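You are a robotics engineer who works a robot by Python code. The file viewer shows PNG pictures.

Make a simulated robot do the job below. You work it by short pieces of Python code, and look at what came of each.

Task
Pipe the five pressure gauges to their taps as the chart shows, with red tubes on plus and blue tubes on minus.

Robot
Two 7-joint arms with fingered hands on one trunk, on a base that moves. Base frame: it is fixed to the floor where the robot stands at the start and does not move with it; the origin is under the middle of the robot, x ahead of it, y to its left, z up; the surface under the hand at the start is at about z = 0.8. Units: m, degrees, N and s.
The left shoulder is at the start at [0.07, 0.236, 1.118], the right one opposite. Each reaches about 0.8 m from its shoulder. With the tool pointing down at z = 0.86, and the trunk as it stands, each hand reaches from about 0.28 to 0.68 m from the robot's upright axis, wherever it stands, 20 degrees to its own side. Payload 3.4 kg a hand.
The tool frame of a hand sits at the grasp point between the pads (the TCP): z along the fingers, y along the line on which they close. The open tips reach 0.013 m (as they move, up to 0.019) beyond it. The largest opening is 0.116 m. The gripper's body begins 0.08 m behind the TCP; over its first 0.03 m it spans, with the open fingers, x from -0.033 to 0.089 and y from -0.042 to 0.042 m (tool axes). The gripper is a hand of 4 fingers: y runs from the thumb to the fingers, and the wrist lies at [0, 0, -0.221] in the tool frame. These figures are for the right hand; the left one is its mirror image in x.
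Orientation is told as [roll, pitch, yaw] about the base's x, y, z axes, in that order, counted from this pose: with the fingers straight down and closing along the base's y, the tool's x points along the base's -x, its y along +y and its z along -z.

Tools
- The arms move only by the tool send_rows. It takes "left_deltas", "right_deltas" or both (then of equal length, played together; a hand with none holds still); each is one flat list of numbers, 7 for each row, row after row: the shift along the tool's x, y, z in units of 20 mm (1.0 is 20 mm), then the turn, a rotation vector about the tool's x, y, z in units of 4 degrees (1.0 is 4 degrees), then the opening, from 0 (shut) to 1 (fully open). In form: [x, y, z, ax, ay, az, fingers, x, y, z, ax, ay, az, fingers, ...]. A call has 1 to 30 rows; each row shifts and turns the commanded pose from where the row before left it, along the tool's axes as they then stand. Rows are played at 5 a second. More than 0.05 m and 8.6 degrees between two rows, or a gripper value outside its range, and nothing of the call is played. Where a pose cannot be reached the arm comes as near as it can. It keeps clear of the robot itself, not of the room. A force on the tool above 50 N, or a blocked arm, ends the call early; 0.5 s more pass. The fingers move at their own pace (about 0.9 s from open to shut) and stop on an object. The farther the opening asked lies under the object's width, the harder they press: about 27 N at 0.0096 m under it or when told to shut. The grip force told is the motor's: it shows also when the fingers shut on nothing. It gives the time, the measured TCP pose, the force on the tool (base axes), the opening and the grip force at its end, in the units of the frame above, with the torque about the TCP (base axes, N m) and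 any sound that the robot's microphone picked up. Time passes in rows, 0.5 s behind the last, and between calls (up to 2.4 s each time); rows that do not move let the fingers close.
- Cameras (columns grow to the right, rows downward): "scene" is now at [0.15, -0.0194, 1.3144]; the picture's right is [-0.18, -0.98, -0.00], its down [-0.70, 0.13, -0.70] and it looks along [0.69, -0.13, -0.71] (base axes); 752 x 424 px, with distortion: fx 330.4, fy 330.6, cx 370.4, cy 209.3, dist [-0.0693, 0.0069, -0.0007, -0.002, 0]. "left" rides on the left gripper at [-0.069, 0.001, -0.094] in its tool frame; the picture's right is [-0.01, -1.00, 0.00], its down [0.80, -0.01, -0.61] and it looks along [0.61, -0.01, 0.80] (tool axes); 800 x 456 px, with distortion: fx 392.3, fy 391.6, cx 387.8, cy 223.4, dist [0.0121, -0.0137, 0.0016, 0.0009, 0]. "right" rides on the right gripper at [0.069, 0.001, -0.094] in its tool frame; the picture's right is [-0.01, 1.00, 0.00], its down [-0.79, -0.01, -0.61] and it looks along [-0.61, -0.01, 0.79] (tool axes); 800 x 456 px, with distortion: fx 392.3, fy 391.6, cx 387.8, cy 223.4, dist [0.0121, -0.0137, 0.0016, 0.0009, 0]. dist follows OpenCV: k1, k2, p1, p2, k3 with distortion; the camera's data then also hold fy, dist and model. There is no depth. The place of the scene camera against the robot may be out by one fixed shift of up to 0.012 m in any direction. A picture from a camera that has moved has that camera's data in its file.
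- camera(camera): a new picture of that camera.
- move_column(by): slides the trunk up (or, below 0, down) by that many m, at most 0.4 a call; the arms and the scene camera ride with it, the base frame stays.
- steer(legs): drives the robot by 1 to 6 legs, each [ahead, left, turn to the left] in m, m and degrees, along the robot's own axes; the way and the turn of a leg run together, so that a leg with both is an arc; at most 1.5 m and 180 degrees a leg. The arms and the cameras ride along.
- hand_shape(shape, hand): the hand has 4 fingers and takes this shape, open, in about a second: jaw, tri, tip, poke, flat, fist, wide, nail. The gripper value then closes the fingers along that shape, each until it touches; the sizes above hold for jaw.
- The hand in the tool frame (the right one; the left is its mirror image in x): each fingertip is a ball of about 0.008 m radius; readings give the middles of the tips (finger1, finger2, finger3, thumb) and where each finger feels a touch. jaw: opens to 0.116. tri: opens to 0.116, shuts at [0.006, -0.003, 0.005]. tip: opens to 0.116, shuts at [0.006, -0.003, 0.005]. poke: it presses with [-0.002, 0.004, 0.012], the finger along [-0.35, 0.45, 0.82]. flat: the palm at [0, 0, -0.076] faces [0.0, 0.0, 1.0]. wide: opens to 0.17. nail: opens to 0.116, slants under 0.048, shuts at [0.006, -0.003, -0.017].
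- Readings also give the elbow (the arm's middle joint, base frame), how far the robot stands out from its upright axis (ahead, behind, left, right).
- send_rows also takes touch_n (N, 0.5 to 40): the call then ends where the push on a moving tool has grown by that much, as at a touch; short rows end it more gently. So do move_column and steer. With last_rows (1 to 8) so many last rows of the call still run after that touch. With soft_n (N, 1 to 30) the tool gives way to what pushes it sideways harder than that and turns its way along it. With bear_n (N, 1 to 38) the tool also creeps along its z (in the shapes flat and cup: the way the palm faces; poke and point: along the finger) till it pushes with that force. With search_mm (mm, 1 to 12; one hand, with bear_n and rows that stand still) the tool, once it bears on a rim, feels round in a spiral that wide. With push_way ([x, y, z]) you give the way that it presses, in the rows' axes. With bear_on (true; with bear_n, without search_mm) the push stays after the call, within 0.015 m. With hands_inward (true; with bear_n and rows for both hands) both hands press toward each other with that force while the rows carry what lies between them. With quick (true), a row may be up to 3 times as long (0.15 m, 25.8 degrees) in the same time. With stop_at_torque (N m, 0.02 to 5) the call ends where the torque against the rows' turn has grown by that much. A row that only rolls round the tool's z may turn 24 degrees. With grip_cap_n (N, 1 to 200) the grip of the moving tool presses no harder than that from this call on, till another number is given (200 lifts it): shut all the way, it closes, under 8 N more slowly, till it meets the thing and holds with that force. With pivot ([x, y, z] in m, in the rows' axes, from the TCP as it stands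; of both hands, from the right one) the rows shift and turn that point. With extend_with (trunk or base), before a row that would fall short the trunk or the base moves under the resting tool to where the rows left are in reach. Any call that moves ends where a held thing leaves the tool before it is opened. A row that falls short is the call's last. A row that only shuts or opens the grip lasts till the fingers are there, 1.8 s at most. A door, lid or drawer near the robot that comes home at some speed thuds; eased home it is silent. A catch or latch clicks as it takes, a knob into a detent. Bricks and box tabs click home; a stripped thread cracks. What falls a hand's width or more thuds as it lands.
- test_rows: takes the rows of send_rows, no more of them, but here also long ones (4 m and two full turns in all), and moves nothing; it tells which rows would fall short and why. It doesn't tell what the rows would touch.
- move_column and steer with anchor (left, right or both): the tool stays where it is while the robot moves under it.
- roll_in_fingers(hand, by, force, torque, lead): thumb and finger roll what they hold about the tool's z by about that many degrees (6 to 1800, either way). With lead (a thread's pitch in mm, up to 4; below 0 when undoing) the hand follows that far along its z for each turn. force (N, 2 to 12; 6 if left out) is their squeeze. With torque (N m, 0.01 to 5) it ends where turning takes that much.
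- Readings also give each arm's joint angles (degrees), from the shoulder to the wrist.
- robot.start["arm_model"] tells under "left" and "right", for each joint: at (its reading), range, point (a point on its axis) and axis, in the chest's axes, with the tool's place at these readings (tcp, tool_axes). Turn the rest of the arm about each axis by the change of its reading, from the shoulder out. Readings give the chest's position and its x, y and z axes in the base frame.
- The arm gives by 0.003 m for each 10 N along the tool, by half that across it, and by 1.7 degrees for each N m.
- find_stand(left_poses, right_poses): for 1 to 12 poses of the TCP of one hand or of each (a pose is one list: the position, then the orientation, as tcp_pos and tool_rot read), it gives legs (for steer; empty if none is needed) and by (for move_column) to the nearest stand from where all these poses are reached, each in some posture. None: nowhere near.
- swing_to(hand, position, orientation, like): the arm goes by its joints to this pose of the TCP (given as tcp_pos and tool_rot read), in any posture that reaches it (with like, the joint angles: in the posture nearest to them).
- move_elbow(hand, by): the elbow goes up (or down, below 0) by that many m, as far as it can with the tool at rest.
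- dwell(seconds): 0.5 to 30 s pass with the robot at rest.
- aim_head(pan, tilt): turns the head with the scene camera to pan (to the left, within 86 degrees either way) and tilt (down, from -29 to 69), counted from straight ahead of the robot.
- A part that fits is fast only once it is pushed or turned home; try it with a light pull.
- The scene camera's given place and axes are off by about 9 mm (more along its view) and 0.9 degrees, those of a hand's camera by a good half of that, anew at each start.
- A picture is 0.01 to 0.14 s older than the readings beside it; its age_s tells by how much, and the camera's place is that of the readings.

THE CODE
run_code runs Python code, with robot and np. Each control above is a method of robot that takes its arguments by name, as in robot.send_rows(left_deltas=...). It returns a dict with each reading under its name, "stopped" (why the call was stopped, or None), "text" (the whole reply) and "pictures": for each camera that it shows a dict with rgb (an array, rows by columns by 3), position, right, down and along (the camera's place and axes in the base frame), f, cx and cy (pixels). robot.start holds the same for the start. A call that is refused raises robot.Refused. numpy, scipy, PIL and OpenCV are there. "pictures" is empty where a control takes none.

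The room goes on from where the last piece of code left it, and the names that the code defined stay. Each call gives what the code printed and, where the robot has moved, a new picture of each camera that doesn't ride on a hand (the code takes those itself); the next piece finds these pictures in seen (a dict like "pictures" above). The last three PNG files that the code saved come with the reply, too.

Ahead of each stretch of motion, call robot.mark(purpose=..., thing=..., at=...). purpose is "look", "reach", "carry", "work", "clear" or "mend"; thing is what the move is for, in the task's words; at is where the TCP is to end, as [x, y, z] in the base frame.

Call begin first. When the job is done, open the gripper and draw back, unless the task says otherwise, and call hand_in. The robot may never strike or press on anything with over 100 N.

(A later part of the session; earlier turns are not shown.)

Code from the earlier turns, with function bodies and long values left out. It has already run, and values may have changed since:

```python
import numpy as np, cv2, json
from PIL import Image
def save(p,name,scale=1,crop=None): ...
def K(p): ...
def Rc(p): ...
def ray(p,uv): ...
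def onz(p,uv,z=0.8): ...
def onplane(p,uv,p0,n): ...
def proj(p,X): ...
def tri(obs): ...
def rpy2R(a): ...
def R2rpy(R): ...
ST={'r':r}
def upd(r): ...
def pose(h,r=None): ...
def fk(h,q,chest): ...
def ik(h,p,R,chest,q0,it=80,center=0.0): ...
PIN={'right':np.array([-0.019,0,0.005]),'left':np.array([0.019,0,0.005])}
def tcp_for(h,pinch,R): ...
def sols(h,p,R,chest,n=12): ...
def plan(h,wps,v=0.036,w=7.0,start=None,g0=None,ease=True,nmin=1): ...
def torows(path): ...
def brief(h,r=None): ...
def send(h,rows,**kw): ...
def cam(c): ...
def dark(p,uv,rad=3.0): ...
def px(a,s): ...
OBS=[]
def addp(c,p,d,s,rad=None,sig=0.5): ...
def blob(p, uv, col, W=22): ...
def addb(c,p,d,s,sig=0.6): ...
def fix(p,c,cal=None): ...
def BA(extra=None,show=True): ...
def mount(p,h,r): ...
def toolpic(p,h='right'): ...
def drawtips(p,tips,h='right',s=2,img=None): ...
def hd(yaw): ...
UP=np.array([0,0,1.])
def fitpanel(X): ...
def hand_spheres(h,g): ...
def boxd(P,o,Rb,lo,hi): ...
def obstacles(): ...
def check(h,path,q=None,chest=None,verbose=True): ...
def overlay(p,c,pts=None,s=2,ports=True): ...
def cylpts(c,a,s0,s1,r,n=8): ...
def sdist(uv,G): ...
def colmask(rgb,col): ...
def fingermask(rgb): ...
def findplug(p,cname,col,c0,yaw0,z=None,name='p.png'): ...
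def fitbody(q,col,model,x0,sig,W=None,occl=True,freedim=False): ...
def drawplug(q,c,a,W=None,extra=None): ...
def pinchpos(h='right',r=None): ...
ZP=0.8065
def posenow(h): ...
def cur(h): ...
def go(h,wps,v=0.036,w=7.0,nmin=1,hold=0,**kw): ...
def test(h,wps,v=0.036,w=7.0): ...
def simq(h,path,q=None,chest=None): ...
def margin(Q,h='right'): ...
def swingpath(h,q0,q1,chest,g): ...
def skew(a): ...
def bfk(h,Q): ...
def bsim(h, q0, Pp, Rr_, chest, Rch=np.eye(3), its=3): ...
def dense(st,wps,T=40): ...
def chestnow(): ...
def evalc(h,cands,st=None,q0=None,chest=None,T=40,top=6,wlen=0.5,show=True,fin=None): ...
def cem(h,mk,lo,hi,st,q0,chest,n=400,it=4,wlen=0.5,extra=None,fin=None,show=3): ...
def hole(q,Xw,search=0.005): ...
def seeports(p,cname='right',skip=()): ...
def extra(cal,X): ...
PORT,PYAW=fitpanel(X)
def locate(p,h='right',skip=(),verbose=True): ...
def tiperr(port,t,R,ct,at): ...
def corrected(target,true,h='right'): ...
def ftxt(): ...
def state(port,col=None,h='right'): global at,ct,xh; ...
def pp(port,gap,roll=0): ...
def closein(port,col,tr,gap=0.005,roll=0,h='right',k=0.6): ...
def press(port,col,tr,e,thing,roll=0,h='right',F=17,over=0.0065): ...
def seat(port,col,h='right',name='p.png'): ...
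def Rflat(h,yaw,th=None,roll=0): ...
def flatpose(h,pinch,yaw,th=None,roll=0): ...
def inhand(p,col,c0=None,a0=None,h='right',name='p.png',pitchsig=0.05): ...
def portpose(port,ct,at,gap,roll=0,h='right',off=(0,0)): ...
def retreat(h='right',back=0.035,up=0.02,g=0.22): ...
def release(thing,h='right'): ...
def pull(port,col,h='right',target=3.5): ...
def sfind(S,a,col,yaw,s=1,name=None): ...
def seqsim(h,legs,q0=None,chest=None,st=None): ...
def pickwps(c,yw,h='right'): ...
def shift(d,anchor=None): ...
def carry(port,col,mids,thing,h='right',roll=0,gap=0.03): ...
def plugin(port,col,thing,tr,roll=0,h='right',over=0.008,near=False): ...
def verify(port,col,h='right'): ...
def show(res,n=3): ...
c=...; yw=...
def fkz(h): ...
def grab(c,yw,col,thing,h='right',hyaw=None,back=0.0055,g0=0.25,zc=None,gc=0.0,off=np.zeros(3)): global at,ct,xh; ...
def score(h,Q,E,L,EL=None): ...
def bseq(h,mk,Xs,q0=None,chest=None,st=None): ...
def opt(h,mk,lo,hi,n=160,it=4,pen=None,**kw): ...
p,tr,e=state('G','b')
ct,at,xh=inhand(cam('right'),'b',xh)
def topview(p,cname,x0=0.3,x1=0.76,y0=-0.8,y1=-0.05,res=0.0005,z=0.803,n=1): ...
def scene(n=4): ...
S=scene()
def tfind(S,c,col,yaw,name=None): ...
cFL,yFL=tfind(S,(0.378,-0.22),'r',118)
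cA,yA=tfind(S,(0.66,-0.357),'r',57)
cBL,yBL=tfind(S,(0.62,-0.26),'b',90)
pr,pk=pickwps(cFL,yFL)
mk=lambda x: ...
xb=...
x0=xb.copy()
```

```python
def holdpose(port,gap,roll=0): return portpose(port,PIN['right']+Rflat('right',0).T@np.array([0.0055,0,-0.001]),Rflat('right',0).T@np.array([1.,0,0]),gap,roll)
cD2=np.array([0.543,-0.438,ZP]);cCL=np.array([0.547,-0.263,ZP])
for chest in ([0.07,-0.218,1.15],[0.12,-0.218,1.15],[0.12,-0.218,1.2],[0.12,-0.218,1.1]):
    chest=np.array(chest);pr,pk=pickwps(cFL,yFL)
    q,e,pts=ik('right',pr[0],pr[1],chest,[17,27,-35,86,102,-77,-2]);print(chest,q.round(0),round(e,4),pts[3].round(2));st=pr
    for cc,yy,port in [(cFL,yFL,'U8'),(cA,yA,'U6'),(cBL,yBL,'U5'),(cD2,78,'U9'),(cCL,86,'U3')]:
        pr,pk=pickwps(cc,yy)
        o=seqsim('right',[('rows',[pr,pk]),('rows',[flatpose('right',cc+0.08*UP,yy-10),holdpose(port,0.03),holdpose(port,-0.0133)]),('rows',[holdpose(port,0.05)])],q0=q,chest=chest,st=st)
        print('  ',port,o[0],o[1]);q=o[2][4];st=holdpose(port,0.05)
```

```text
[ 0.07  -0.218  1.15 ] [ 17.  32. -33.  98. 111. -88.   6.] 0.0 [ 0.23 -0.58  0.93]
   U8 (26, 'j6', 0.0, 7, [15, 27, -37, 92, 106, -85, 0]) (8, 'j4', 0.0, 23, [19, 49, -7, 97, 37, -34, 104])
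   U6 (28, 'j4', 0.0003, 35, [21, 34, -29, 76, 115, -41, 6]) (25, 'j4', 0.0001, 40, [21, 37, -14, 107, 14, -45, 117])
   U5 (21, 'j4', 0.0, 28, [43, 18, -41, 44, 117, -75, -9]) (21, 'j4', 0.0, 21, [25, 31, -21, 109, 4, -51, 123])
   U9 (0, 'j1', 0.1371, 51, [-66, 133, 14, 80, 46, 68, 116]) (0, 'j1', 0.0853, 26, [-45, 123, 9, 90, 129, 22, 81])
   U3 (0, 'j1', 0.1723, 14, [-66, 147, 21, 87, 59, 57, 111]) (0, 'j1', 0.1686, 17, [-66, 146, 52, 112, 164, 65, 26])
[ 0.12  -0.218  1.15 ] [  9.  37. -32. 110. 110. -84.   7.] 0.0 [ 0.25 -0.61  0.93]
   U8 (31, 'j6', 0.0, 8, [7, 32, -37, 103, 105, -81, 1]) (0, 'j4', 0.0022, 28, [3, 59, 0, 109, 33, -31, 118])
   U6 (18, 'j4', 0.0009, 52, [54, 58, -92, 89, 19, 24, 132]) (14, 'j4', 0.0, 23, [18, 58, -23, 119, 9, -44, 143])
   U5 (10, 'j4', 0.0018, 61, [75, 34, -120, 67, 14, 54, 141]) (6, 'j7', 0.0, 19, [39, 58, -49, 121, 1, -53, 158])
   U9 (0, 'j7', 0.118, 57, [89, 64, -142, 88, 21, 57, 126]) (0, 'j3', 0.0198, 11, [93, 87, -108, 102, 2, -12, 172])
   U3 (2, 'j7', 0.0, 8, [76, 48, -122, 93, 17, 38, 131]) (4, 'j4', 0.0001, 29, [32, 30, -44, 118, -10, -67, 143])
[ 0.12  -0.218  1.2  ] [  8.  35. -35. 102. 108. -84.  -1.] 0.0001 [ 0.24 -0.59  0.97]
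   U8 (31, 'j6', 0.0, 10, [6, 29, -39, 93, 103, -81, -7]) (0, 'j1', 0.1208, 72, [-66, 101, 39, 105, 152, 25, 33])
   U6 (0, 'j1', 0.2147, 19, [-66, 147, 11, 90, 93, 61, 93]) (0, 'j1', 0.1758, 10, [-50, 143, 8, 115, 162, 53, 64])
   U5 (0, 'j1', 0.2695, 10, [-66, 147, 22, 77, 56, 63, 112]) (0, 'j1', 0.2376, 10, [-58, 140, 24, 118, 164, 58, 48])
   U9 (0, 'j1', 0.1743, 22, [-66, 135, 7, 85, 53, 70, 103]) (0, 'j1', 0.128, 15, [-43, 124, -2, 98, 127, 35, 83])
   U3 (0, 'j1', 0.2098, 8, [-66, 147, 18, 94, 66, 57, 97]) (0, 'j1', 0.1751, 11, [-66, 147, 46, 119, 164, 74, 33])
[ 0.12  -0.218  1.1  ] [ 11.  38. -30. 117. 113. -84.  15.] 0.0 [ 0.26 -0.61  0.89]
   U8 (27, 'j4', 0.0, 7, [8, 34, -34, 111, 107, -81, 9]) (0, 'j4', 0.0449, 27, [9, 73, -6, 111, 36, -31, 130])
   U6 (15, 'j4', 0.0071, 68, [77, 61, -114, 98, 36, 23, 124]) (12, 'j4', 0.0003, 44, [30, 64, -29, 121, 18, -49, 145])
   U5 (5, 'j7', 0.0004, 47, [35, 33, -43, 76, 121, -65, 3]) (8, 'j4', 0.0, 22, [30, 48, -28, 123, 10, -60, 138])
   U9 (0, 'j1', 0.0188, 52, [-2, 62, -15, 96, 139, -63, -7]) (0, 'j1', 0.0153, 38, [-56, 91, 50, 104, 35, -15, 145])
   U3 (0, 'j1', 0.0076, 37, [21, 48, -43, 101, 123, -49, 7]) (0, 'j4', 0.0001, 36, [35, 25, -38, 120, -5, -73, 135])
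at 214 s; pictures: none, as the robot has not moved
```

```python
def job(cc,yy,port,hy=0):
    pr=flatpose('right',cc-0.03*hd(yy)+0.05*UP,yy+hy);pk=flatpose('right',cc-0.005*hd(yy)+0.001*UP,yy+hy);P_=PORT[port]
    m1=(cur('right')[0]+pr[0])/2;m2=(cc+P_)/2
    return lambda x:[('anchor',x[:3]),('rows',[flatpose('right',[m1[0]+x[3],m1[1]+x[4],0.93],x[5],x[6]),pr,pk]),('rows',[flatpose('right',cc+0.05*UP,yy+hy-4),flatpose('right',[min(m2[0]+x[7],0.64),m2[1],0.97],x[8],x[9]),holdpose(port,0.03),holdpose(port,-0.0133)])]
LO=[-0.03,-0.25,-0.12,-0.05,-0.05,20,55,-0.04,10,55];HI=[0.16,0.05,0.12,0.03,0.05,80,80,0.04,70,80]
for cc,yy,port,hy in [(cFL,yFL,'U8',-5),(cA,yA,'U6',0),(cBL,yBL,'U5',-4),(cD2,78,'U9',0),(cCL,86,'U3',-4)]:
    print(port);xb=opt('right',job(cc,yy,port,hy),LO,HI,n=200)
```

```text
U8
score -2.6 marg 12.0 err 0.0 spd 12.0 len 42.0 x [ 0.159 -0.096  0.023 -0.013  0.018 80.    77.957 -0.002 40.172 80.   ]
   [[36, 54, -102, 115, -50, -73, -153], [51, 10, -138, 76, -147, -37, -82], [6, 72, -52, 119, -47, -44, -156]]
U6
score 9.6 marg 19.0 err 0.0 spd 15.0 len 24.0 x [ 0.101 -0.005  0.023  0.001  0.007 42.473 77.641 -0.04  35.534 69.739]
   [[41, 64, -99, 108, -52, -57, -142], [46, 35, -115, 56, -128, -47, -76], [47, 67, -90, 110, -39, -47, -153]]
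U5
score 4.9 marg 16.0 err 0.0 spd 15.0 len 33.0 x [ 0.151  0.006  0.032 -0.018  0.042 56.506 72.708 -0.005 60.878 76.718]
   [[36, 69, -102, 112, -58, -62, -138], [50, 23, -127, 48, -148, -58, -65], [48, 64, -99, 119, -41, -61, -154]]
U9
score 7.8 marg 19.0 err 0.0 spd 16.0 len 29.0 x [ 0.076 -0.104  0.044 -0.01   0.009 28.108 76.072  0.007 34.202 69.281]
   [[41, 46, -98, 99, -44, -64, -151], [48, 30, -130, 50, -138, -61, -72], [57, 66, -101, 97, -47, -40, -136]]
U3
score 2.7 marg 16.0 err 0.0 spd 20.0 len 34.0 x [ 0.16   0.05   0.093  0.005  0.03  23.382 80.     0.007 60.434 80.   ]
   [[32, 64, -103, 95, -67, -61, -123], [38, 25, -131, 43, -137, -64, -79], [37, 47, -96, 107, -46, -68, -155]]
at 214 s; pictures: none, as the robot has not moved
```

```python
robot.mark(purpose="reach",thing="free plug of the red tube from tap F",at=list(pickwps(cFL,yFL)[0][0]))
shift([0.15,-0.07,0.04],'right')
upd(robot.aim_head(pan=-18,tilt=64))
def job(cc,yy,port,hy=0,lead=[]):
    pr=flatpose('right',cc-0.03*hd(yy)+0.05*UP,yy+hy);pk=flatpose('right',cc-0.005*hd(yy)+0.001*UP,yy+hy);P_=PORT[port]
    s0=lead[-1][0] if lead else cur('right')[0];m1=(s0+pr[0])/2;m2=(cc+P_)/2
    return lambda x:[('rows',list(lead)+[flatpose('right',[m1[0]+x[0],m1[1]+x[1],max(0.925,m1[2])],x[2],x[3])+(0.26,),pr,pk]),('rows',[flatpose('right',cc+0.05*UP,yy+hy-4),flatpose('right',[min(m2[0]+x[4],0.64),m2[1],0.97],x[5],x[6]),holdpose(port,0.03),holdpose(port,-0.0133)])]
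LO=[-0.05,-0.05,20,60,-0.04,10,60];HI=[0.03,0.05,85,80,0.04,75,80]
def approach(cc,yy,col,port,thing,hy=0,lead=[]):
    global c,yw,MIDS
    mk=job(cc,yy,port,hy,lead);xb=opt('right',mk,LO,HI,n=120,it=3);legs=mk(xb);MIDS=legs[1][1][:2]
    if not test('right',legs[0][1]): return False
    wp=legs[0][1][:-1];robot.mark(purpose="reach",thing=thing,at=list(wp[-1][0]))
    go('right',wp);p=cam('right');save(p,'r.png',1.5);c,yw=findplug(p,'right',col,cc,yy);return True
approach(cFL,yFL,'r','U8',"free plug of the red tube from tap F",hy=-4)
```

```text
column None
steer None
base [0.214, -0.2902, 0.2] chest [0.2208, -0.2891, 1.3376]
right t 219.2 p [0.668, -0.5058, 0.9446] rot [0.9, 74.7, -177.0] F [-0.5, -0.6, -0.2] w 0.0295 gf 0.0 q [37.4, 57.1, -103.2, 111.8, -52.6, -70.2, -148.1] stop None []
score -2.3 marg 10.0 err 0.0 spd 13.0 len 36.0 x [-0.035  0.019 70.278 80.    -0.008 53.543 71.927]
   [[51, 11, -142, 72, -147, -43, -82], [46, 76, -97, 113, -51, -48, -140]]
clear {'table': (-0.0, 19, 14)} ikerr 0.0 q [  52.   12. -142.   72. -149.  -44.  -82.]
19 ['every row is in reach']
right t 225.4 p [0.3935, -0.249, 0.8773] rot [-0.2, 74.8, -65.0] F [-0.3, -0.2, -0.6] w 0.0294 gf 0.1 q [61.7, 20.6, -142.1, 89.0, -149.5, -38.9, -82.1] stop None []
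plug [ 0.3798 -0.2205  0.8065] 119.6 fill 0.97
at 225 s; pictures: scene, r.png, p.png
```

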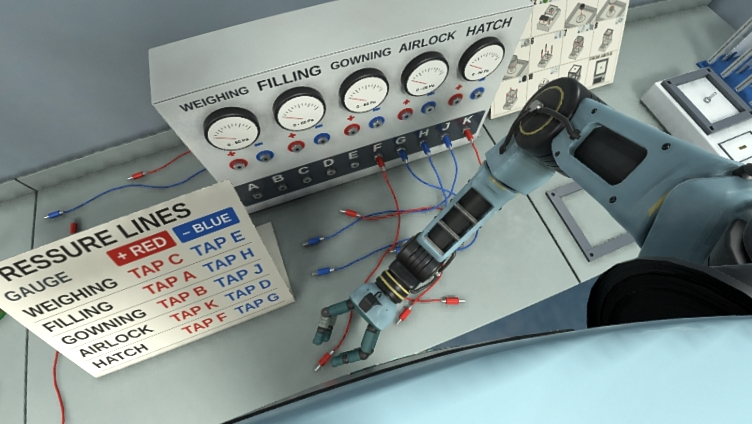

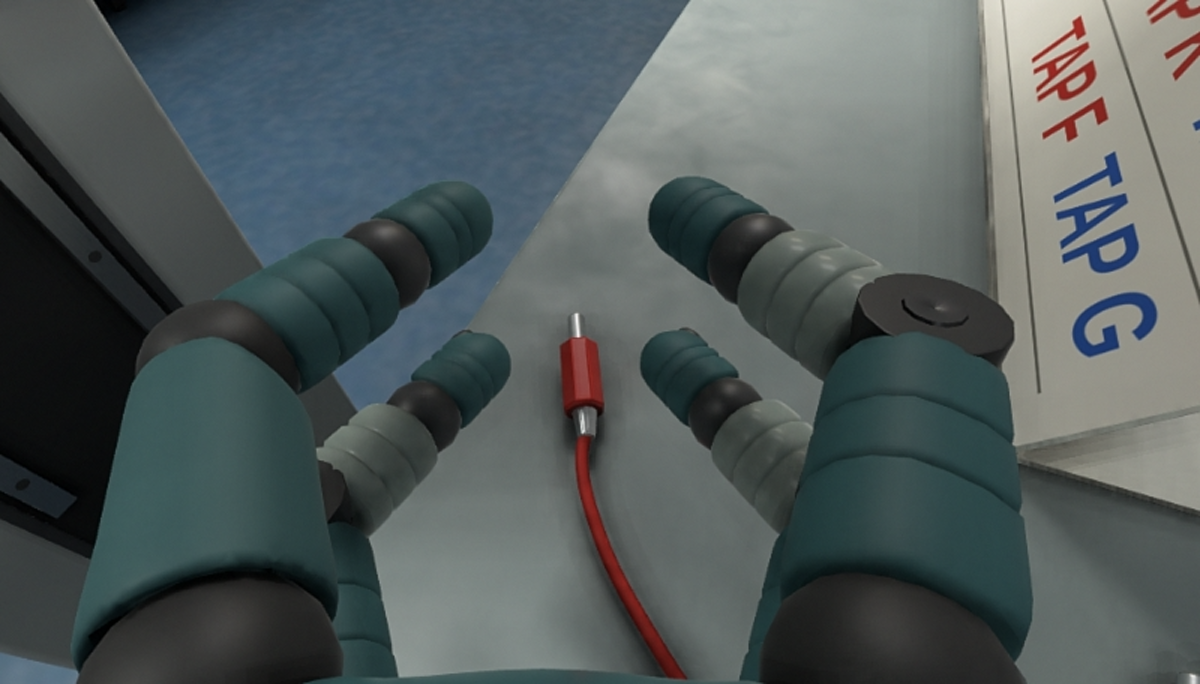

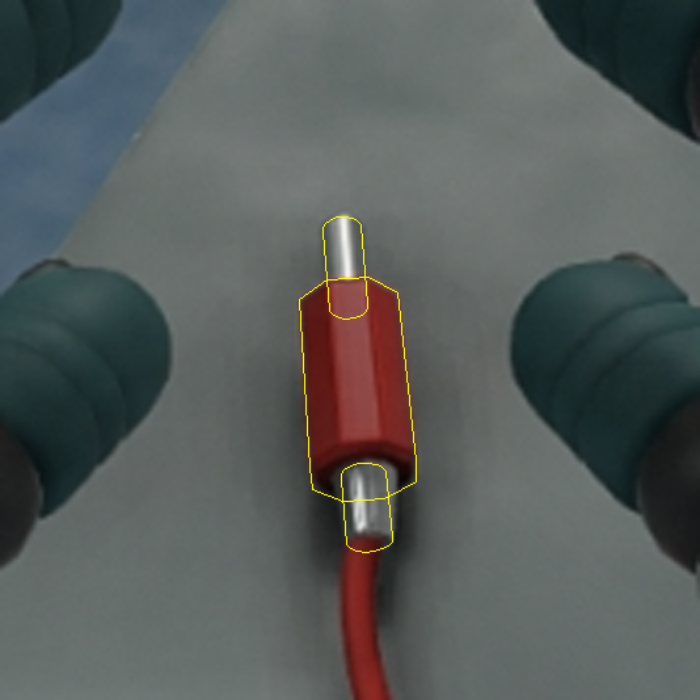

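```python
RCOL=cam('right');CHCOL=(np.array(ST['r']['chest position']),ST['r']['robot x, y, heading'])
if grab(c,yw,'r',"free plug of the red tube from tap F",hyaw=yw-3):
    tr=carry('U8','r',MIDS,"red tube from tap F to HATCH plus")
    S=scene();Image.fromarray(topview(S,'scene')).save('s.png')
```

```text
right t 226.8 p [0.3829, -0.2269, 0.8346] rot [-1.0, 75.1, -64.4] F [-1.0, 0.2, 0.8] w 0.0294 gf 0.0 q [53.5, 12.6, -141.7, 74.6, -149.9, -43.1, -80.6] stop None []
plug [ 0.3782 -0.221   0.8065] 119.8 fill 0.98
right t 228.6 p [0.3827, -0.2273, 0.8264] rot [0.2, 74.7, -63.4] F [-0.6, -1.1, 2.1] w 0.0297 gf 0.0 q [52.1, 11.6, -141.8, 71.8, -150.0, -43.9, -80.5] stop stopped in row 7 (right hand): the force on the tool changed by as much as was asked; the commanded pose now lies on the row's line, as far along as the tool got ['right_touch: [-, [-0.0252, 0.0233, 0.0075], [-0.0244, -0.0239, 0.0095], -]', "stopped in row 7 (right hand): the force on the tool changed by as much as was asked; the commanded pose now lies on the row's line, as far along as the tool got"]
pinch at [ 0.3828 -0.2275  0.8068] want [ 0.3809 -0.2257  0.808 ]
right t 230.8 p [0.3834, -0.2257, 0.8284] rot [0.4, 74.6, -63.2] F [0.0, -0.6, -0.2] w 0.002 gf 27.2 q [52.4, 11.8, -141.7, 72.4, -150.0, -43.6, -80.6] stop None ['right_touch: [-, [-0.019, 0.006, 0.0037], [-0.0192, -0.0068, 0.0042], -]']
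rise 0.002000387251694602 0.0018334542014420974
in hand: along,lat,yaw,pitch,up [ 0.0043  0.0001  0.8415  0.3032 -0.0021] fill 0.94
[[0.0192, 0.0064, 0.0031], [-0.0184, 0.0107, 0.0041], [-0.0186, -0.011, 0.0045], [0.0185, -0.003, 0.004]]
grip True 0.021699999999999997
[(5, 'j3', 0.0, 14, [43, 76, -94, 113, -49, -48, -141])]
clear {'gauges': (0.032, 19, 7), 'table': (0.001, 0, 21)} ikerr 0.0001 q [  39.   81.  -95.  120.  -55.  -53. -140.]
19 ['every row is in reach']
right t 235.2 p [0.6868, -0.6167, 1.0128] rot [0.8, 74.9, -177.4] F [0.3, -0.7, -0.8] w 0.0023 gf 26.8 q [34.6, 81.5, -90.3, 120.4, -55.1, -52.6, -140.9] stop None ['right_touch: [-, [-0.0188, 0.0062, 0.0035], [-0.0191, -0.0072, 0.0043], -]']
in hand: along,lat,yaw,pitch,up [ 0.0046  0.0001 -0.0682  0.3143 -0.0021] fill 0.96
locate ['E', 'U6', 'U7', 'U9'] shift mm [-0.6 -0.7  0.6] rot [0.23 0.05 0.02] res px 0.45
gap,lat,up [29.9  2.   1.3] ang [-0.6  0.3] F [0.3, -0.7, -0.8] T [-0.02, 0.0, 0.0]
at 235 s; pictures: scene, p.png, r.png, s.png
```

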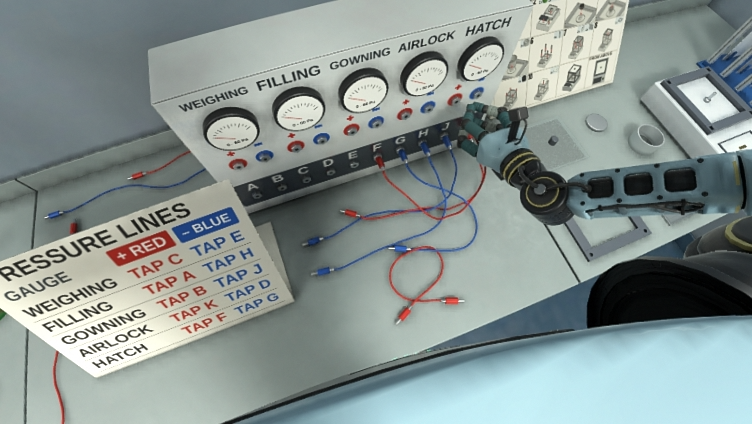

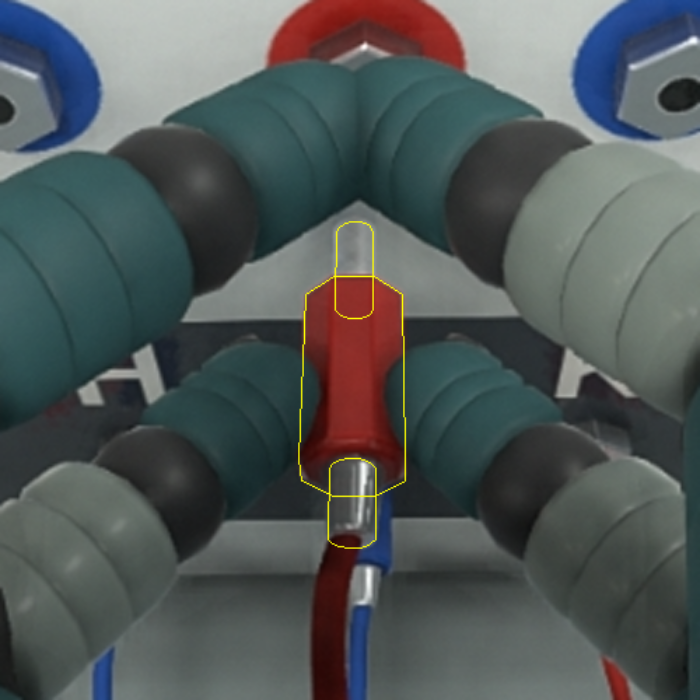

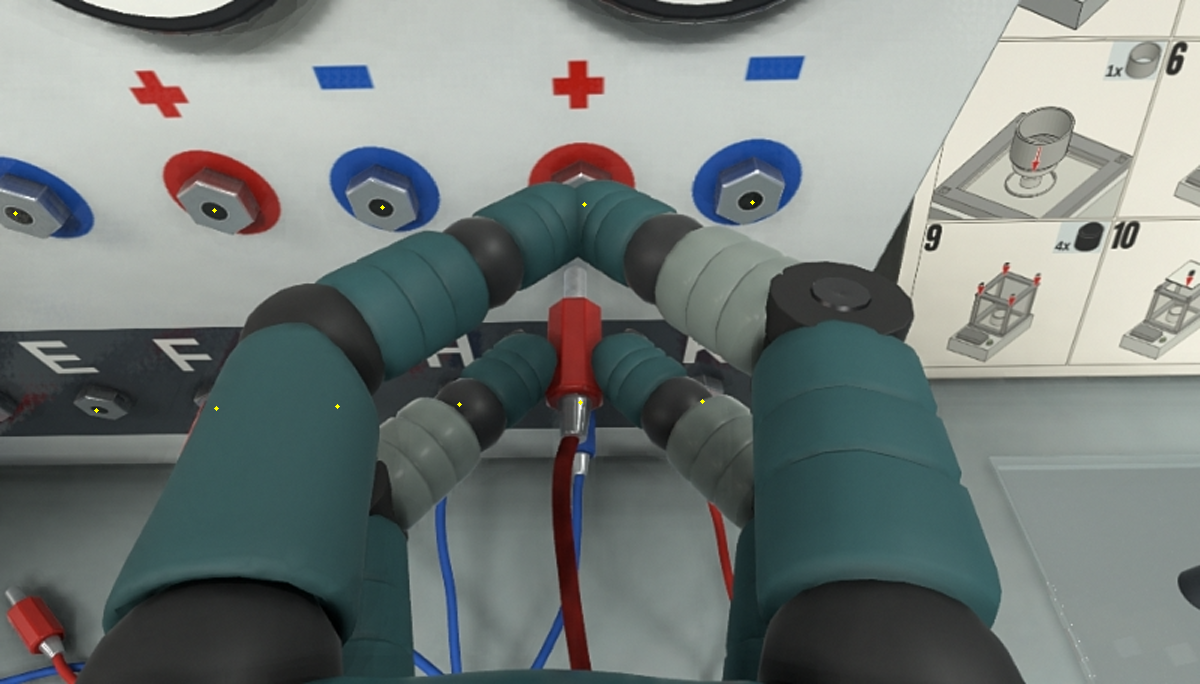

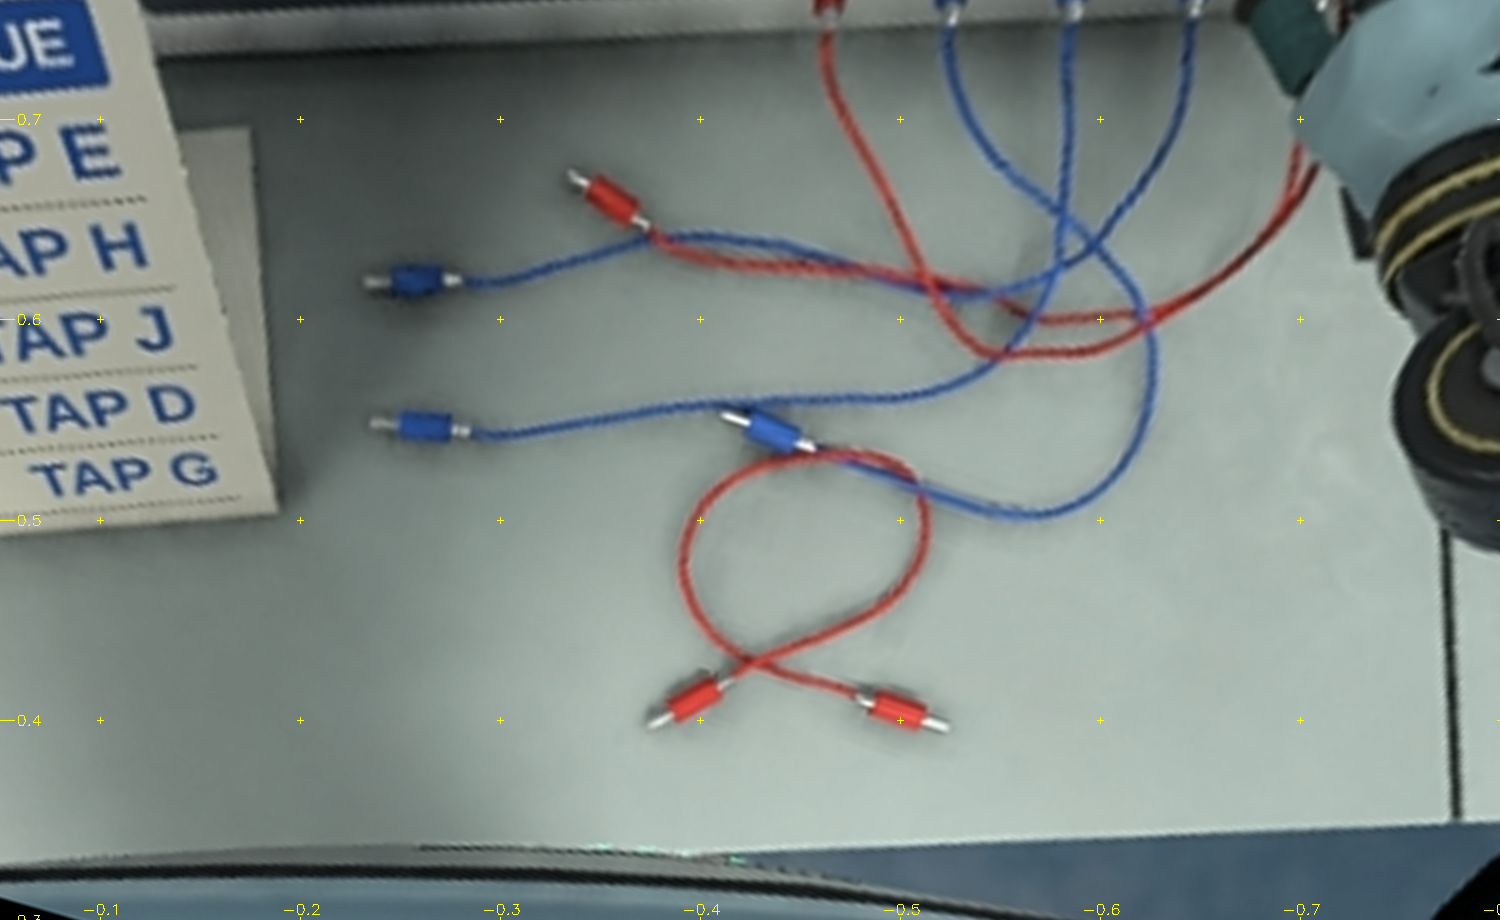

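```python
p=cam('right')
for n_,o in seeports(p).items(): OBS.append(('right',p,n_,o[0],0.35))
X=BA(extra,show=False);PORT,PYAW=fitpanel(X)
p,tr,e=state('U8','r')
ok=plugin('U8','r',"red tube from tap F into HATCH plus",tr)
```

```text
scene [-1.1753 -1.5909 10.0181] [-1.154  -0.6963  0.0722]
right [ 2.2657  1.3463 -4.4242] [-0.4311 -0.456   0.083 ]
left [-4.4179 -1.3931  0.8731] [ 0.1068 -0.104  -0.4303]
rms 0.32524261861424175 []
[ 0.7286 -0.1736  0.8743  2.314   0.1158  1.0001] 0.0024409019049548286
in hand: along,lat,yaw,pitch,up [ 0.0046  0.     -0.0639  0.3255 -0.0021] fill 0.96
locate ['E', 'U6', 'U7', 'U9'] shift mm [-0.9 -0.2  0.6] rot [ 0.15  0.05 -0.02] res px 0.45
gap,lat,up [29.6  1.9  1.1] ang [-0.5  0.3] F [0.3, -0.7, -0.8] T [-0.02, 0.0, 0.0]
right t 237.1 p [0.7106, -0.6175, 1.0127] rot [0.7, 74.8, -177.1] F [-0.3, 0.6, 0.4] w 0.0023 gf 27.4 q [36.3, 79.2, -88.6, 116.9, -52.9, -49.3, -141.8] stop None ['right_touch: [-, [-0.0189, 0.0054, 0.0045], [-0.0188, -0.0063, 0.0044], -]']
in hand: along,lat,yaw,pitch,up [ 0.0046  0.      0.0901  0.3352 -0.0021] fill 0.96
locate ['E', 'U6'] shift mm [ 0.6 -0.2  0.6] rot [ 0.07  0.01 -0.  ] res px 0.2
gap,lat,up [6.1 1.  1.2] ang [0.2 0.3] F [-0.3, 0.6, 0.4] T [-0.02, 0.01, -0.02]
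right t 239.6 p [0.7318, -0.6188, 1.011] rot [0.2, 74.2, -177.5] F [-12.8, 0.1, 0.3] w 0.0021 gf 27.2 q [42.4, 76.4, -91.8, 113.1, -49.3, -46.6, -142.9] stop None ['right_touch: [-, [-0.0185, 0.0059, 0.0046], [-0.0196, -0.0075, 0.0038], -]']
['heard: snap']
body to nut mm -0.4 fill 0.96 F [-12.8, 0.1, 0.3] T [-0.02, 0.26, 0.0]
right t 240.9 p [0.7297, -0.6169, 1.0101] rot [0.4, 74.7, -177.4] F [2.1, -2.6, 2.1] w 0.002 gf 27.2 q [41.7, 76.9, -91.9, 113.9, -50.8, -47.8, -142.1] stop None ['right_touch: [-, [-0.0188, 0.0064, 0.0043], [-0.019, -0.0076, 0.0041], -]']
[]
body to nut mm -0.2 fill 0.97 F [2.1, -2.6, 2.1] T [-0.02, -0.03, 0.01]
OK U8
at 241 s; pictures: scene, p.png
```

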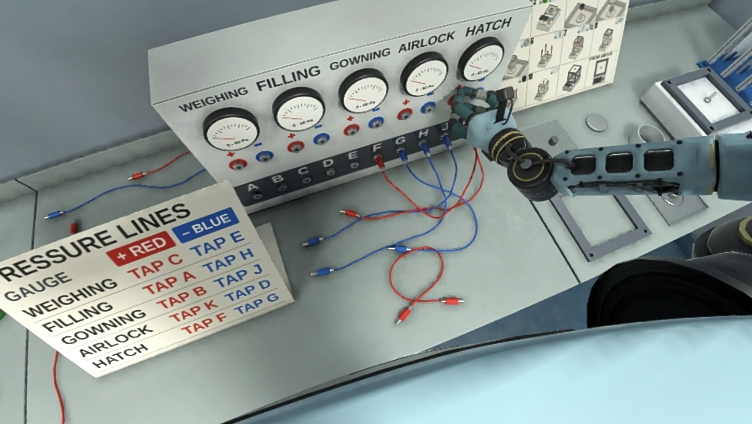

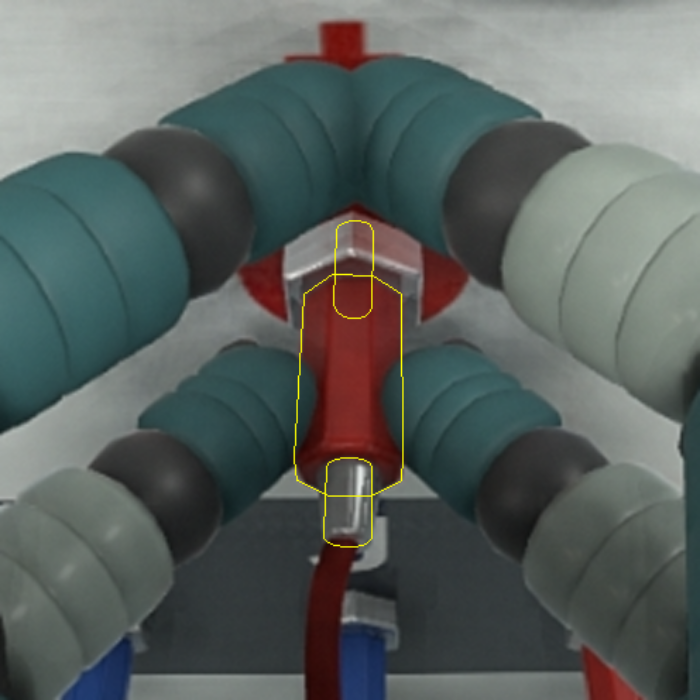

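```python
def retreat(h='right',back=0.05,up=0.025,g=0.22):
    t,R=cur(h);n=hd(PYAW);upv=R@(Rflat(h,0).T@UP)
    return [(t-n*0.016+upv*0.009,R,g),(t-n*back+upv*up,R,0.26)]
release("red tube in HATCH plus")
cA,yA=tfind(S,cA,'r',yA)
approach(cA,yA,'r','U6',"free plug of the red tube from tap K",lead=retreat(back=0.06,up=0.03))
```

```text
right t 242.1 p [0.729, -0.6158, 1.0095] rot [0.3, 74.7, -177.4] F [0.2, -0.3, 0.2] w 0.0261 gf 0.0 q [41.6, 76.9, -92.0, 113.9, -50.9, -47.8, -142.0] stop None []
plug [ 0.6571 -0.3567  0.8065] 55.1 fill 0.97
score 7.7 marg 17.0 err 0.0 spd 15.0 len 27.0 x [ 0.007 -0.008 23.52  78.07   0.005 66.06  74.411]
   [[40, 34, -111, 66, -117, -42, -94], [49, 60, -101, 117, -40, -64, -154]]
clear {'panel': (0.007, 0, 7), 'gauges': (0.004, 1, 7), 'table': (0.0, 13, 14), 'plugF': (0.031, 13, 3), 'plugU8': (0.003, 0, 21)} ikerr 0.0001 q [  40.   34. -111.   66. -118.  -42.  -95.]
13 ['every row is in reach']
right t 245.3 p [0.642, -0.3813, 0.8779] rot [0.0, 75.0, -124.7] F [-0.7, 0.8, -0.1] w 0.0299 gf 0.2 q [43.3, 47.6, -109.6, 85.4, -116.9, -36.6, -100.4] stop None []
plug [ 0.6599 -0.3562  0.8065] 55.7 fill 0.97
at 245 s; pictures: scene, r.png, p.png
```

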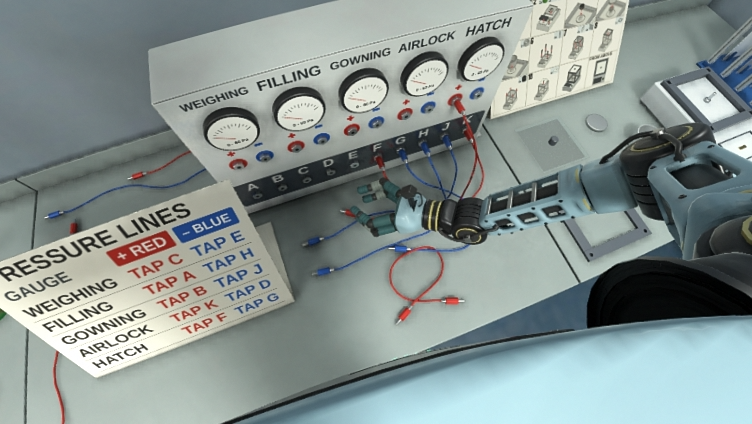

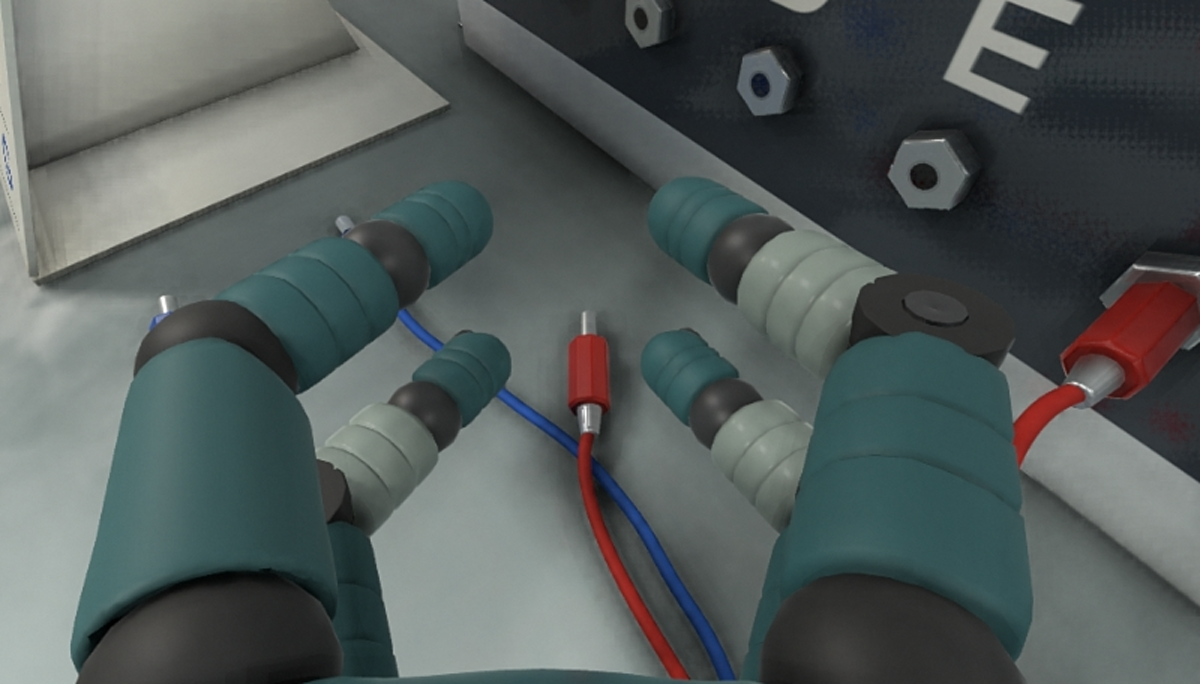

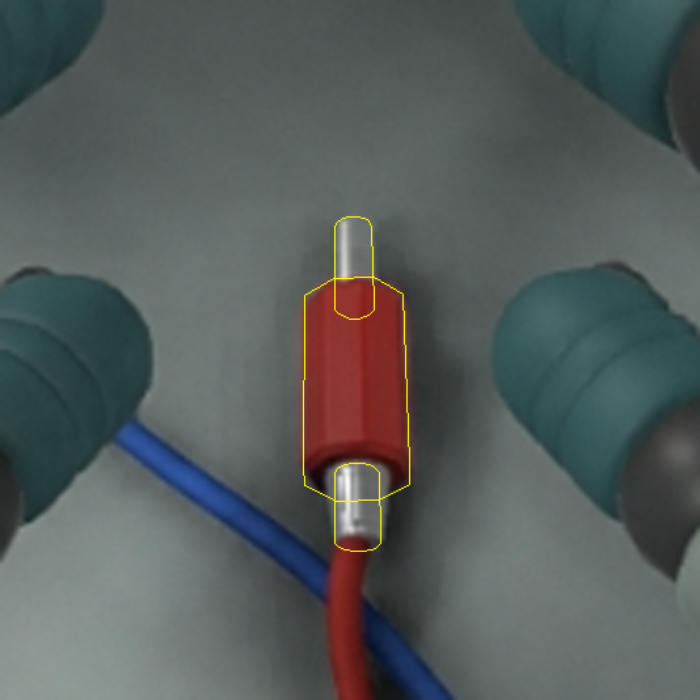

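```python
if grab(c,yw,'r',"free plug of the red tube from tap K",g0=0.19,back=0.005,off=0.001*hd(yw-90)):
    tr=carry('U6','r',[flatpose('right',[0.652,-0.375,0.865],52),flatpose('right',[0.645,-0.45,0.96],28)],"red tube from tap K to AIRLOCK plus")
    S=scene();Image.fromarray(topview(S,'scene')).save('s.png')
```

```text
right t 247.3 p [0.6601, -0.3605, 0.8344] rot [1.7, 75.1, -122.6] F [0.4, -0.3, -0.1] w 0.0215 gf 0.0 q [41.0, 35.5, -110.7, 68.0, -119.3, -40.9, -94.2] stop None []
plug [ 0.6605 -0.3559  0.8065] 55.9 fill 0.94
right t 248.9 p [0.6583, -0.3643, 0.828] rot [-0.8, 75.0, -124.8] F [-0.2, -0.6, 2.2] w 0.0215 gf 0.1 q [40.6, 34.8, -111.2, 66.2, -119.8, -41.9, -92.8] stop stopped in row 6 (right hand): the force on the tool changed by as much as was asked; the commanded pose now lies on the row's line, as far along as the tool got ["stopped in row 6 (right hand): the force on the tool changed by as much as was asked; the commanded pose now lies on the row's line, as far along as the tool got"]
pinch at [ 0.6582 -0.3643  0.8084] want [ 0.6586 -0.3606  0.808 ]
right t 250.9 p [0.6564, -0.3635, 0.8296] rot [-0.4, 75.1, -124.5] F [0.0, 0.2, 2.9] w 0.0 gf 27.1 q [40.7, 35.1, -111.1, 66.9, -119.8, -41.6, -93.1] stop None ['right_touch: [-, [-0.0205, 0.005, 0.0034], [-0.022, -0.0071, 0.0051], -]']
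rise 0.0015997816396360331 0.0016560966425460677
in hand: along,lat,yaw,pitch,up [ 0.0025  0.0009  2.5763  0.2914 -0.0019] fill 0.9
[[0.0194, 0.0082, 0.0042], [-0.0187, 0.0099, 0.0042], [-0.0191, -0.0127, 0.004], [0.0193, -0.0011, 0.0042]]
grip True 0.022600000000000002
[(9, 'j7', 0.0, 15, [33, 59, -83, 117, -40, -62, -162])]
clear {'gauges': (0.03, 11, 7), 'table': (0.001, 0, 14), 'plugF': (0.03, 1, 3)} ikerr 0.0002 q [  28.   63.  -84.  123.  -46.  -66. -161.]
11 ['every row is in reach']
right t 253.9 p [0.6853, -0.5062, 1.0129] rot [1.0, 74.4, -179.5] F [-0.3, -1.0, 0.3] w 0.0 gf 26.8 q [29.2, 63.3, -84.5, 124.6, -44.6, -67.5, -162.2] stop None []
in hand: along,lat,yaw,pitch,up [-0.0039  0.0051 -0.359   0.2809 -0.0019] fill 0.0
locate ['C', 'U4', 'U5', 'U7', 'U9'] shift mm [-1.1  0.9  0.3] rot [0.13 0.05 0.04] res px 0.4
gap,lat,up [36.3  7.1  2.6] ang [-3.  -0.2] F [-0.3, -1.0, 0.3] T [-0.02, 0.01, 0.04]
at 254 s; pictures: scene, p.png, r.png, s.png
```

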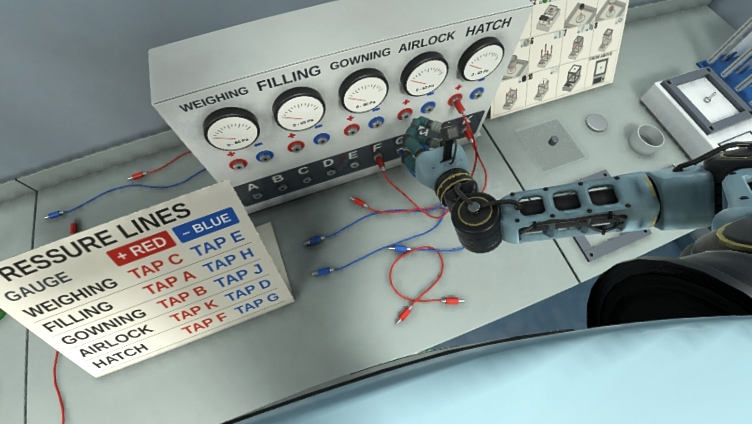

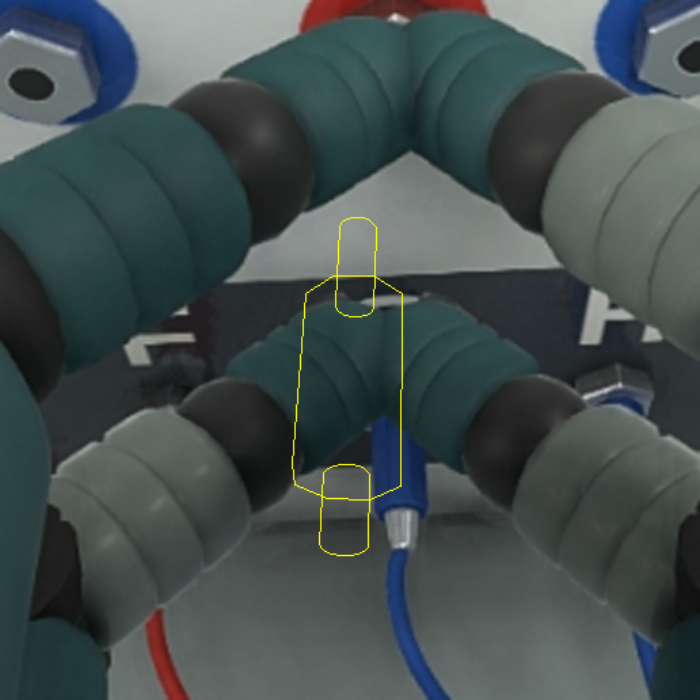

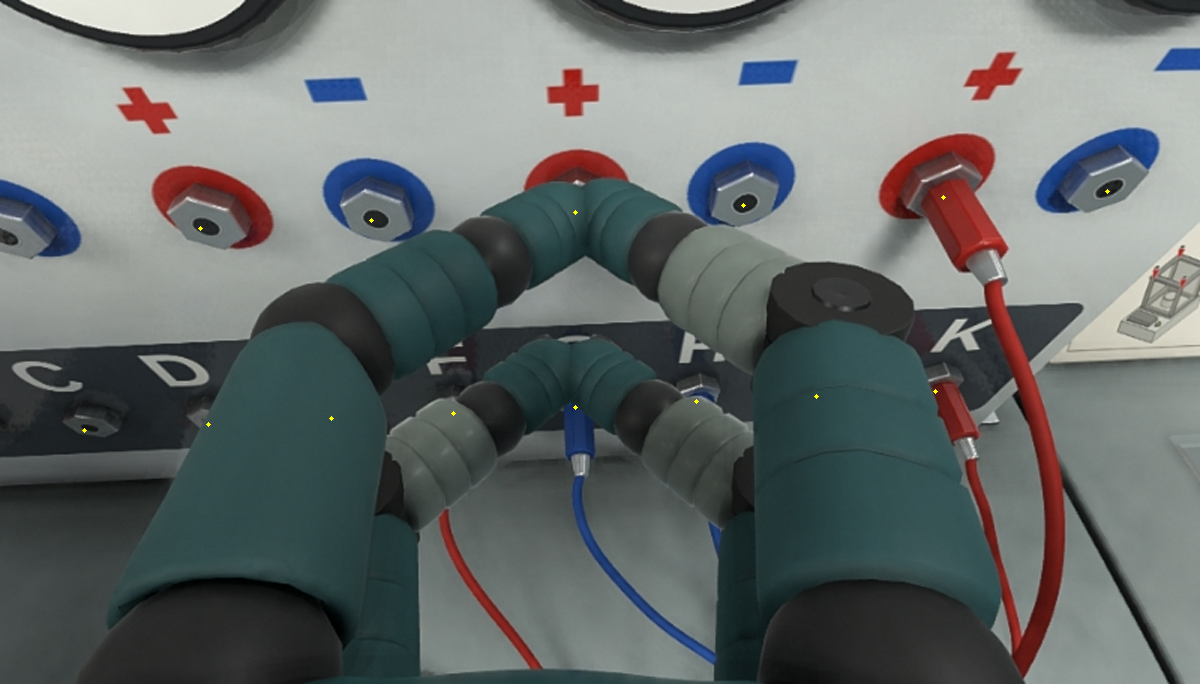

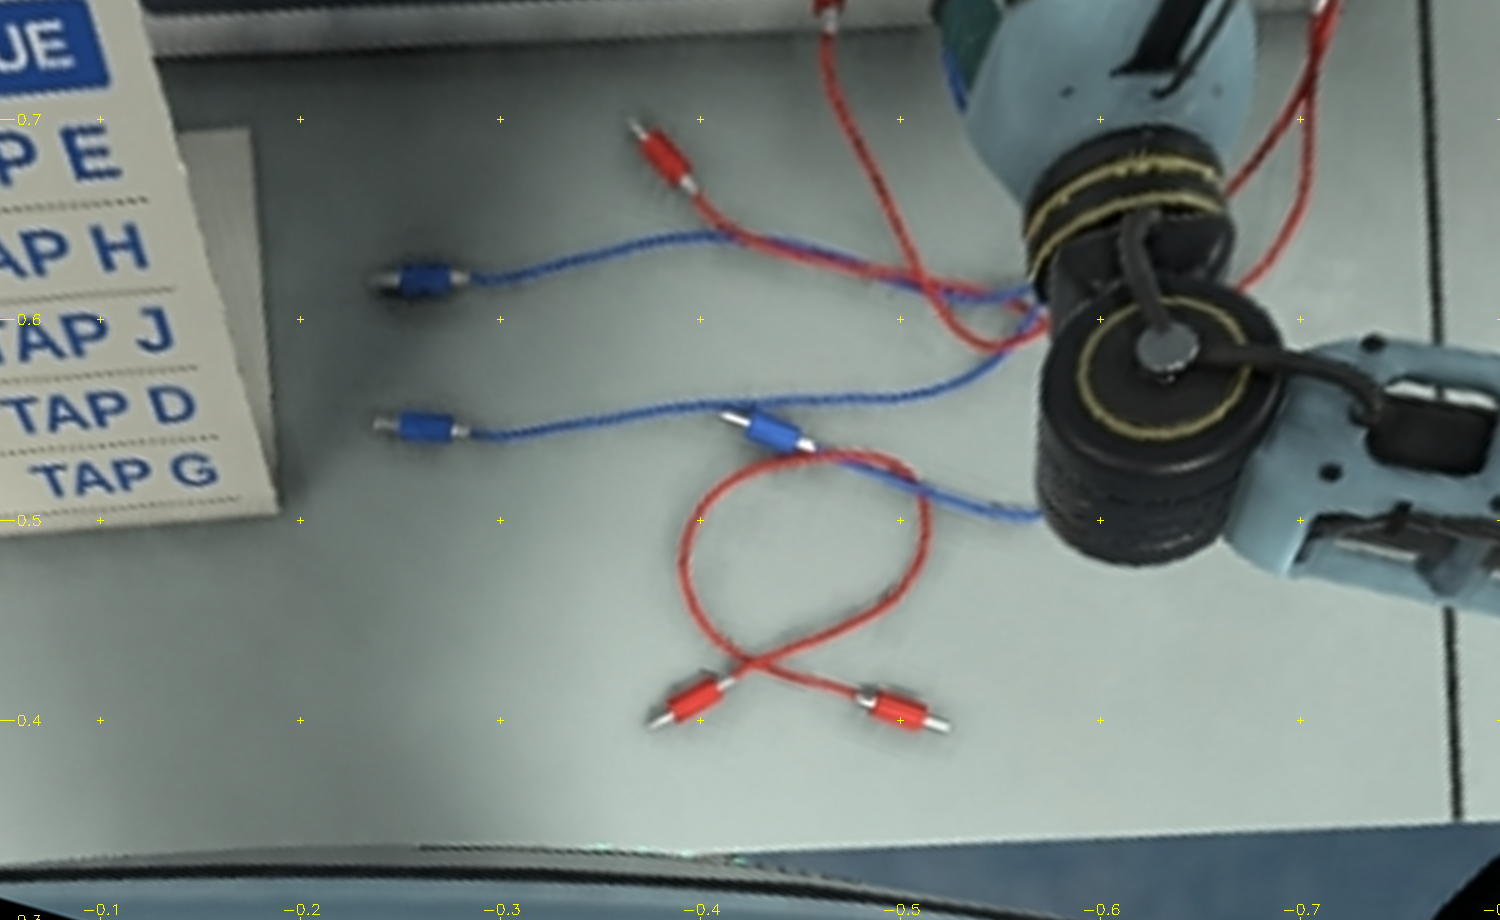

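```python
def touches(h='right'):
    l=[l for l in ST['r']['text'].split('\n') if l.startswith(h+'_touch')]
    if not l: return [None]*4
    return eval(l[0].split(':',1)[1].replace('-,','None,').replace('-]','None]'))
def grab(c,yw,col,thing,h='right',hyaw=None,back=0.0055,g0=0.25,zc=None,gc=0.0,off=np.zeros(3),purpose="reach"):
    global ct,at,xh
    fixed=hyaw is not None;hyaw=yw if hyaw is None else hyaw;zc=ZP if zc is None else zc
    g=np.array(c)-back*hd(yw)+off;g[2]=zc+0.0015
    robot.mark(purpose=purpose,thing=thing,at=list(flatpose(h,g,hyaw)[0]))
    r=go(h,[flatpose(h,g+0.026*UP-0.006*hd(hyaw)+off,hyaw)+(g0,),flatpose(h,g+0.006*UP+off,hyaw)+(g0,)],v=0.02)
    p=cam(h);c1,yw=findplug(p,h,col,c,yw,z=zc,name='q.png')
    if np.linalg.norm(c1-c)>0.009 or np.linalg.norm(r[h+'_contact_force'])>5: print('STOP: plug moved or hand bears on something');return False
    c=c1
    if not fixed and 2.5<abs(yw-hyaw)<15: hyaw=yw
    g=np.array(c)-back*hd(yw)+off;g[2]=zc+0.0015;tr=posenow(h)
    a=corrected(flatpose(h,g+0.0015*UP,hyaw),tr,h);b=corrected(flatpose(h,g-0.0045*UP,hyaw),tr,h)
    r=go(h,[a,b],v=0.0025,w=4,touch_n=2.5);tc=touches(h)
    if tc[1] is None and tc[2] is None and r[h+'_contact_force'][2]<7:
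        t,R=cur(h);r=go(h,[(t-0.005*UP,R)],v=0.002,touch_n=4);tc=touches(h)
    z0=pinchpos(h)[2];f0=fkz(h);print('pinch at',pinchpos(h),'want',g)
    if z0>zc+0.002 or (tc[1] is None and tc[2] is None): print('STOP: touched high');save(cam(h),'r.png',1.5);return False
    t,R=cur(h);dz=0.0002 if r['stopped'] else 0.0015
    go(h,[(t+UP*dz,R,g0),(t+UP*dz,R,gc)],nmin=2,hold=2)
    rise=0.35*(pinchpos(h)[2]-z0)+0.35*(fkz(h)-f0)+0.3*0.0007;print('rise',pinchpos(h)[2]-z0,fkz(h)-f0)
    p=cam(h);ct,at,xh=inhand(p,col,[0.0055,0,0,0.3,-0.0004-np.clip(rise,0,0.003)],h=h);print(ST['r'][h+'_fingertips'])
    save(p,'r.png',1.5)
    ft=np.array(ST['r'][h+'_fingertips']);w=abs(ft[1,1]-ft[2,1]);tc=touches(h)
    cx=abs(tc[1][0]+tc[2][0])/2 if tc[1] and tc[2] else 9
    ok=0.019<w<0.028 and abs(xh[2])<10 and 0.002<xh[0]<0.0105 and cx<0.0204
    print('grip',ok,w,cx);return ok
def approach(cc,yy,col,port,thing,hy=0,lead=[],purpose="reach"):
    global c,yw,MIDS
    mk=job(cc,yy,port,hy,lead);xb=opt('right',mk,LO,HI,n=120,it=3);legs=mk(xb);MIDS=legs[1][1][:2]
    if not test('right',legs[0][1]): return False
    wp=legs[0][1][:-1];robot.mark(purpose=purpose,thing=thing,at=list(wp[-1][0]))
    go('right',wp);p=cam('right');save(p,'r.png',1.5);c,yw=findplug(p,'right',col,cc,yy);return True
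cA,yA=tfind(S,(0.682,-0.382),'r',38)
pr=flatpose('right',cA-0.03*hd(yA)+0.05*UP+0.006*hd(yA+90),yA-5)
wp=[flatpose('right',[0.66,-0.44,0.93],20)+(0.2,),pr+(0.24,)]
check('right',plan('right',wp+[flatpose('right',cA-0.005*hd(yA)+0.001*UP,yA-5)],start=cur('right')))
if test('right',wp):
    robot.mark(purpose="mend",thing="slipped plug of the red tube from tap K",at=list(pr[0]))
    go('right',wp);p=cam('right');save(p,'r.png',1.5);c,yw=findplug(p,'right','r',cA,yA)
```

```text
plug [ 0.6789 -0.3828  0.8065] 43.0 fill 0.95
clear {'gauges': (0.03, 0, 7), 'table': (-0.0, 9, 14), 'plugF': (0.019, 9, 3)} ikerr 0.0001 q [  31.   36.  -99.   71.  -99.  -41. -113.]
clear {'gauges': (0.03, 0, 7), 'plugF': (0.034, 7, 1)} ikerr 0.0001 q [  31.   48.  -97.   90.  -93.  -39. -124.]
7 ['every row is in reach']
right t 255.8 p [0.6549, -0.3982, 0.8769] rot [0.9, 74.4, -141.5] F [0.2, 0.3, -1.0] w 0.029 gf 0.0 q [32.0, 48.7, -98.0, 91.4, -90.3, -38.4, -127.0] stop None []
plug [ 0.6815 -0.383   0.8065] 42.5 fill 0.98
at 256 s; pictures: scene, r.png, p.png
```

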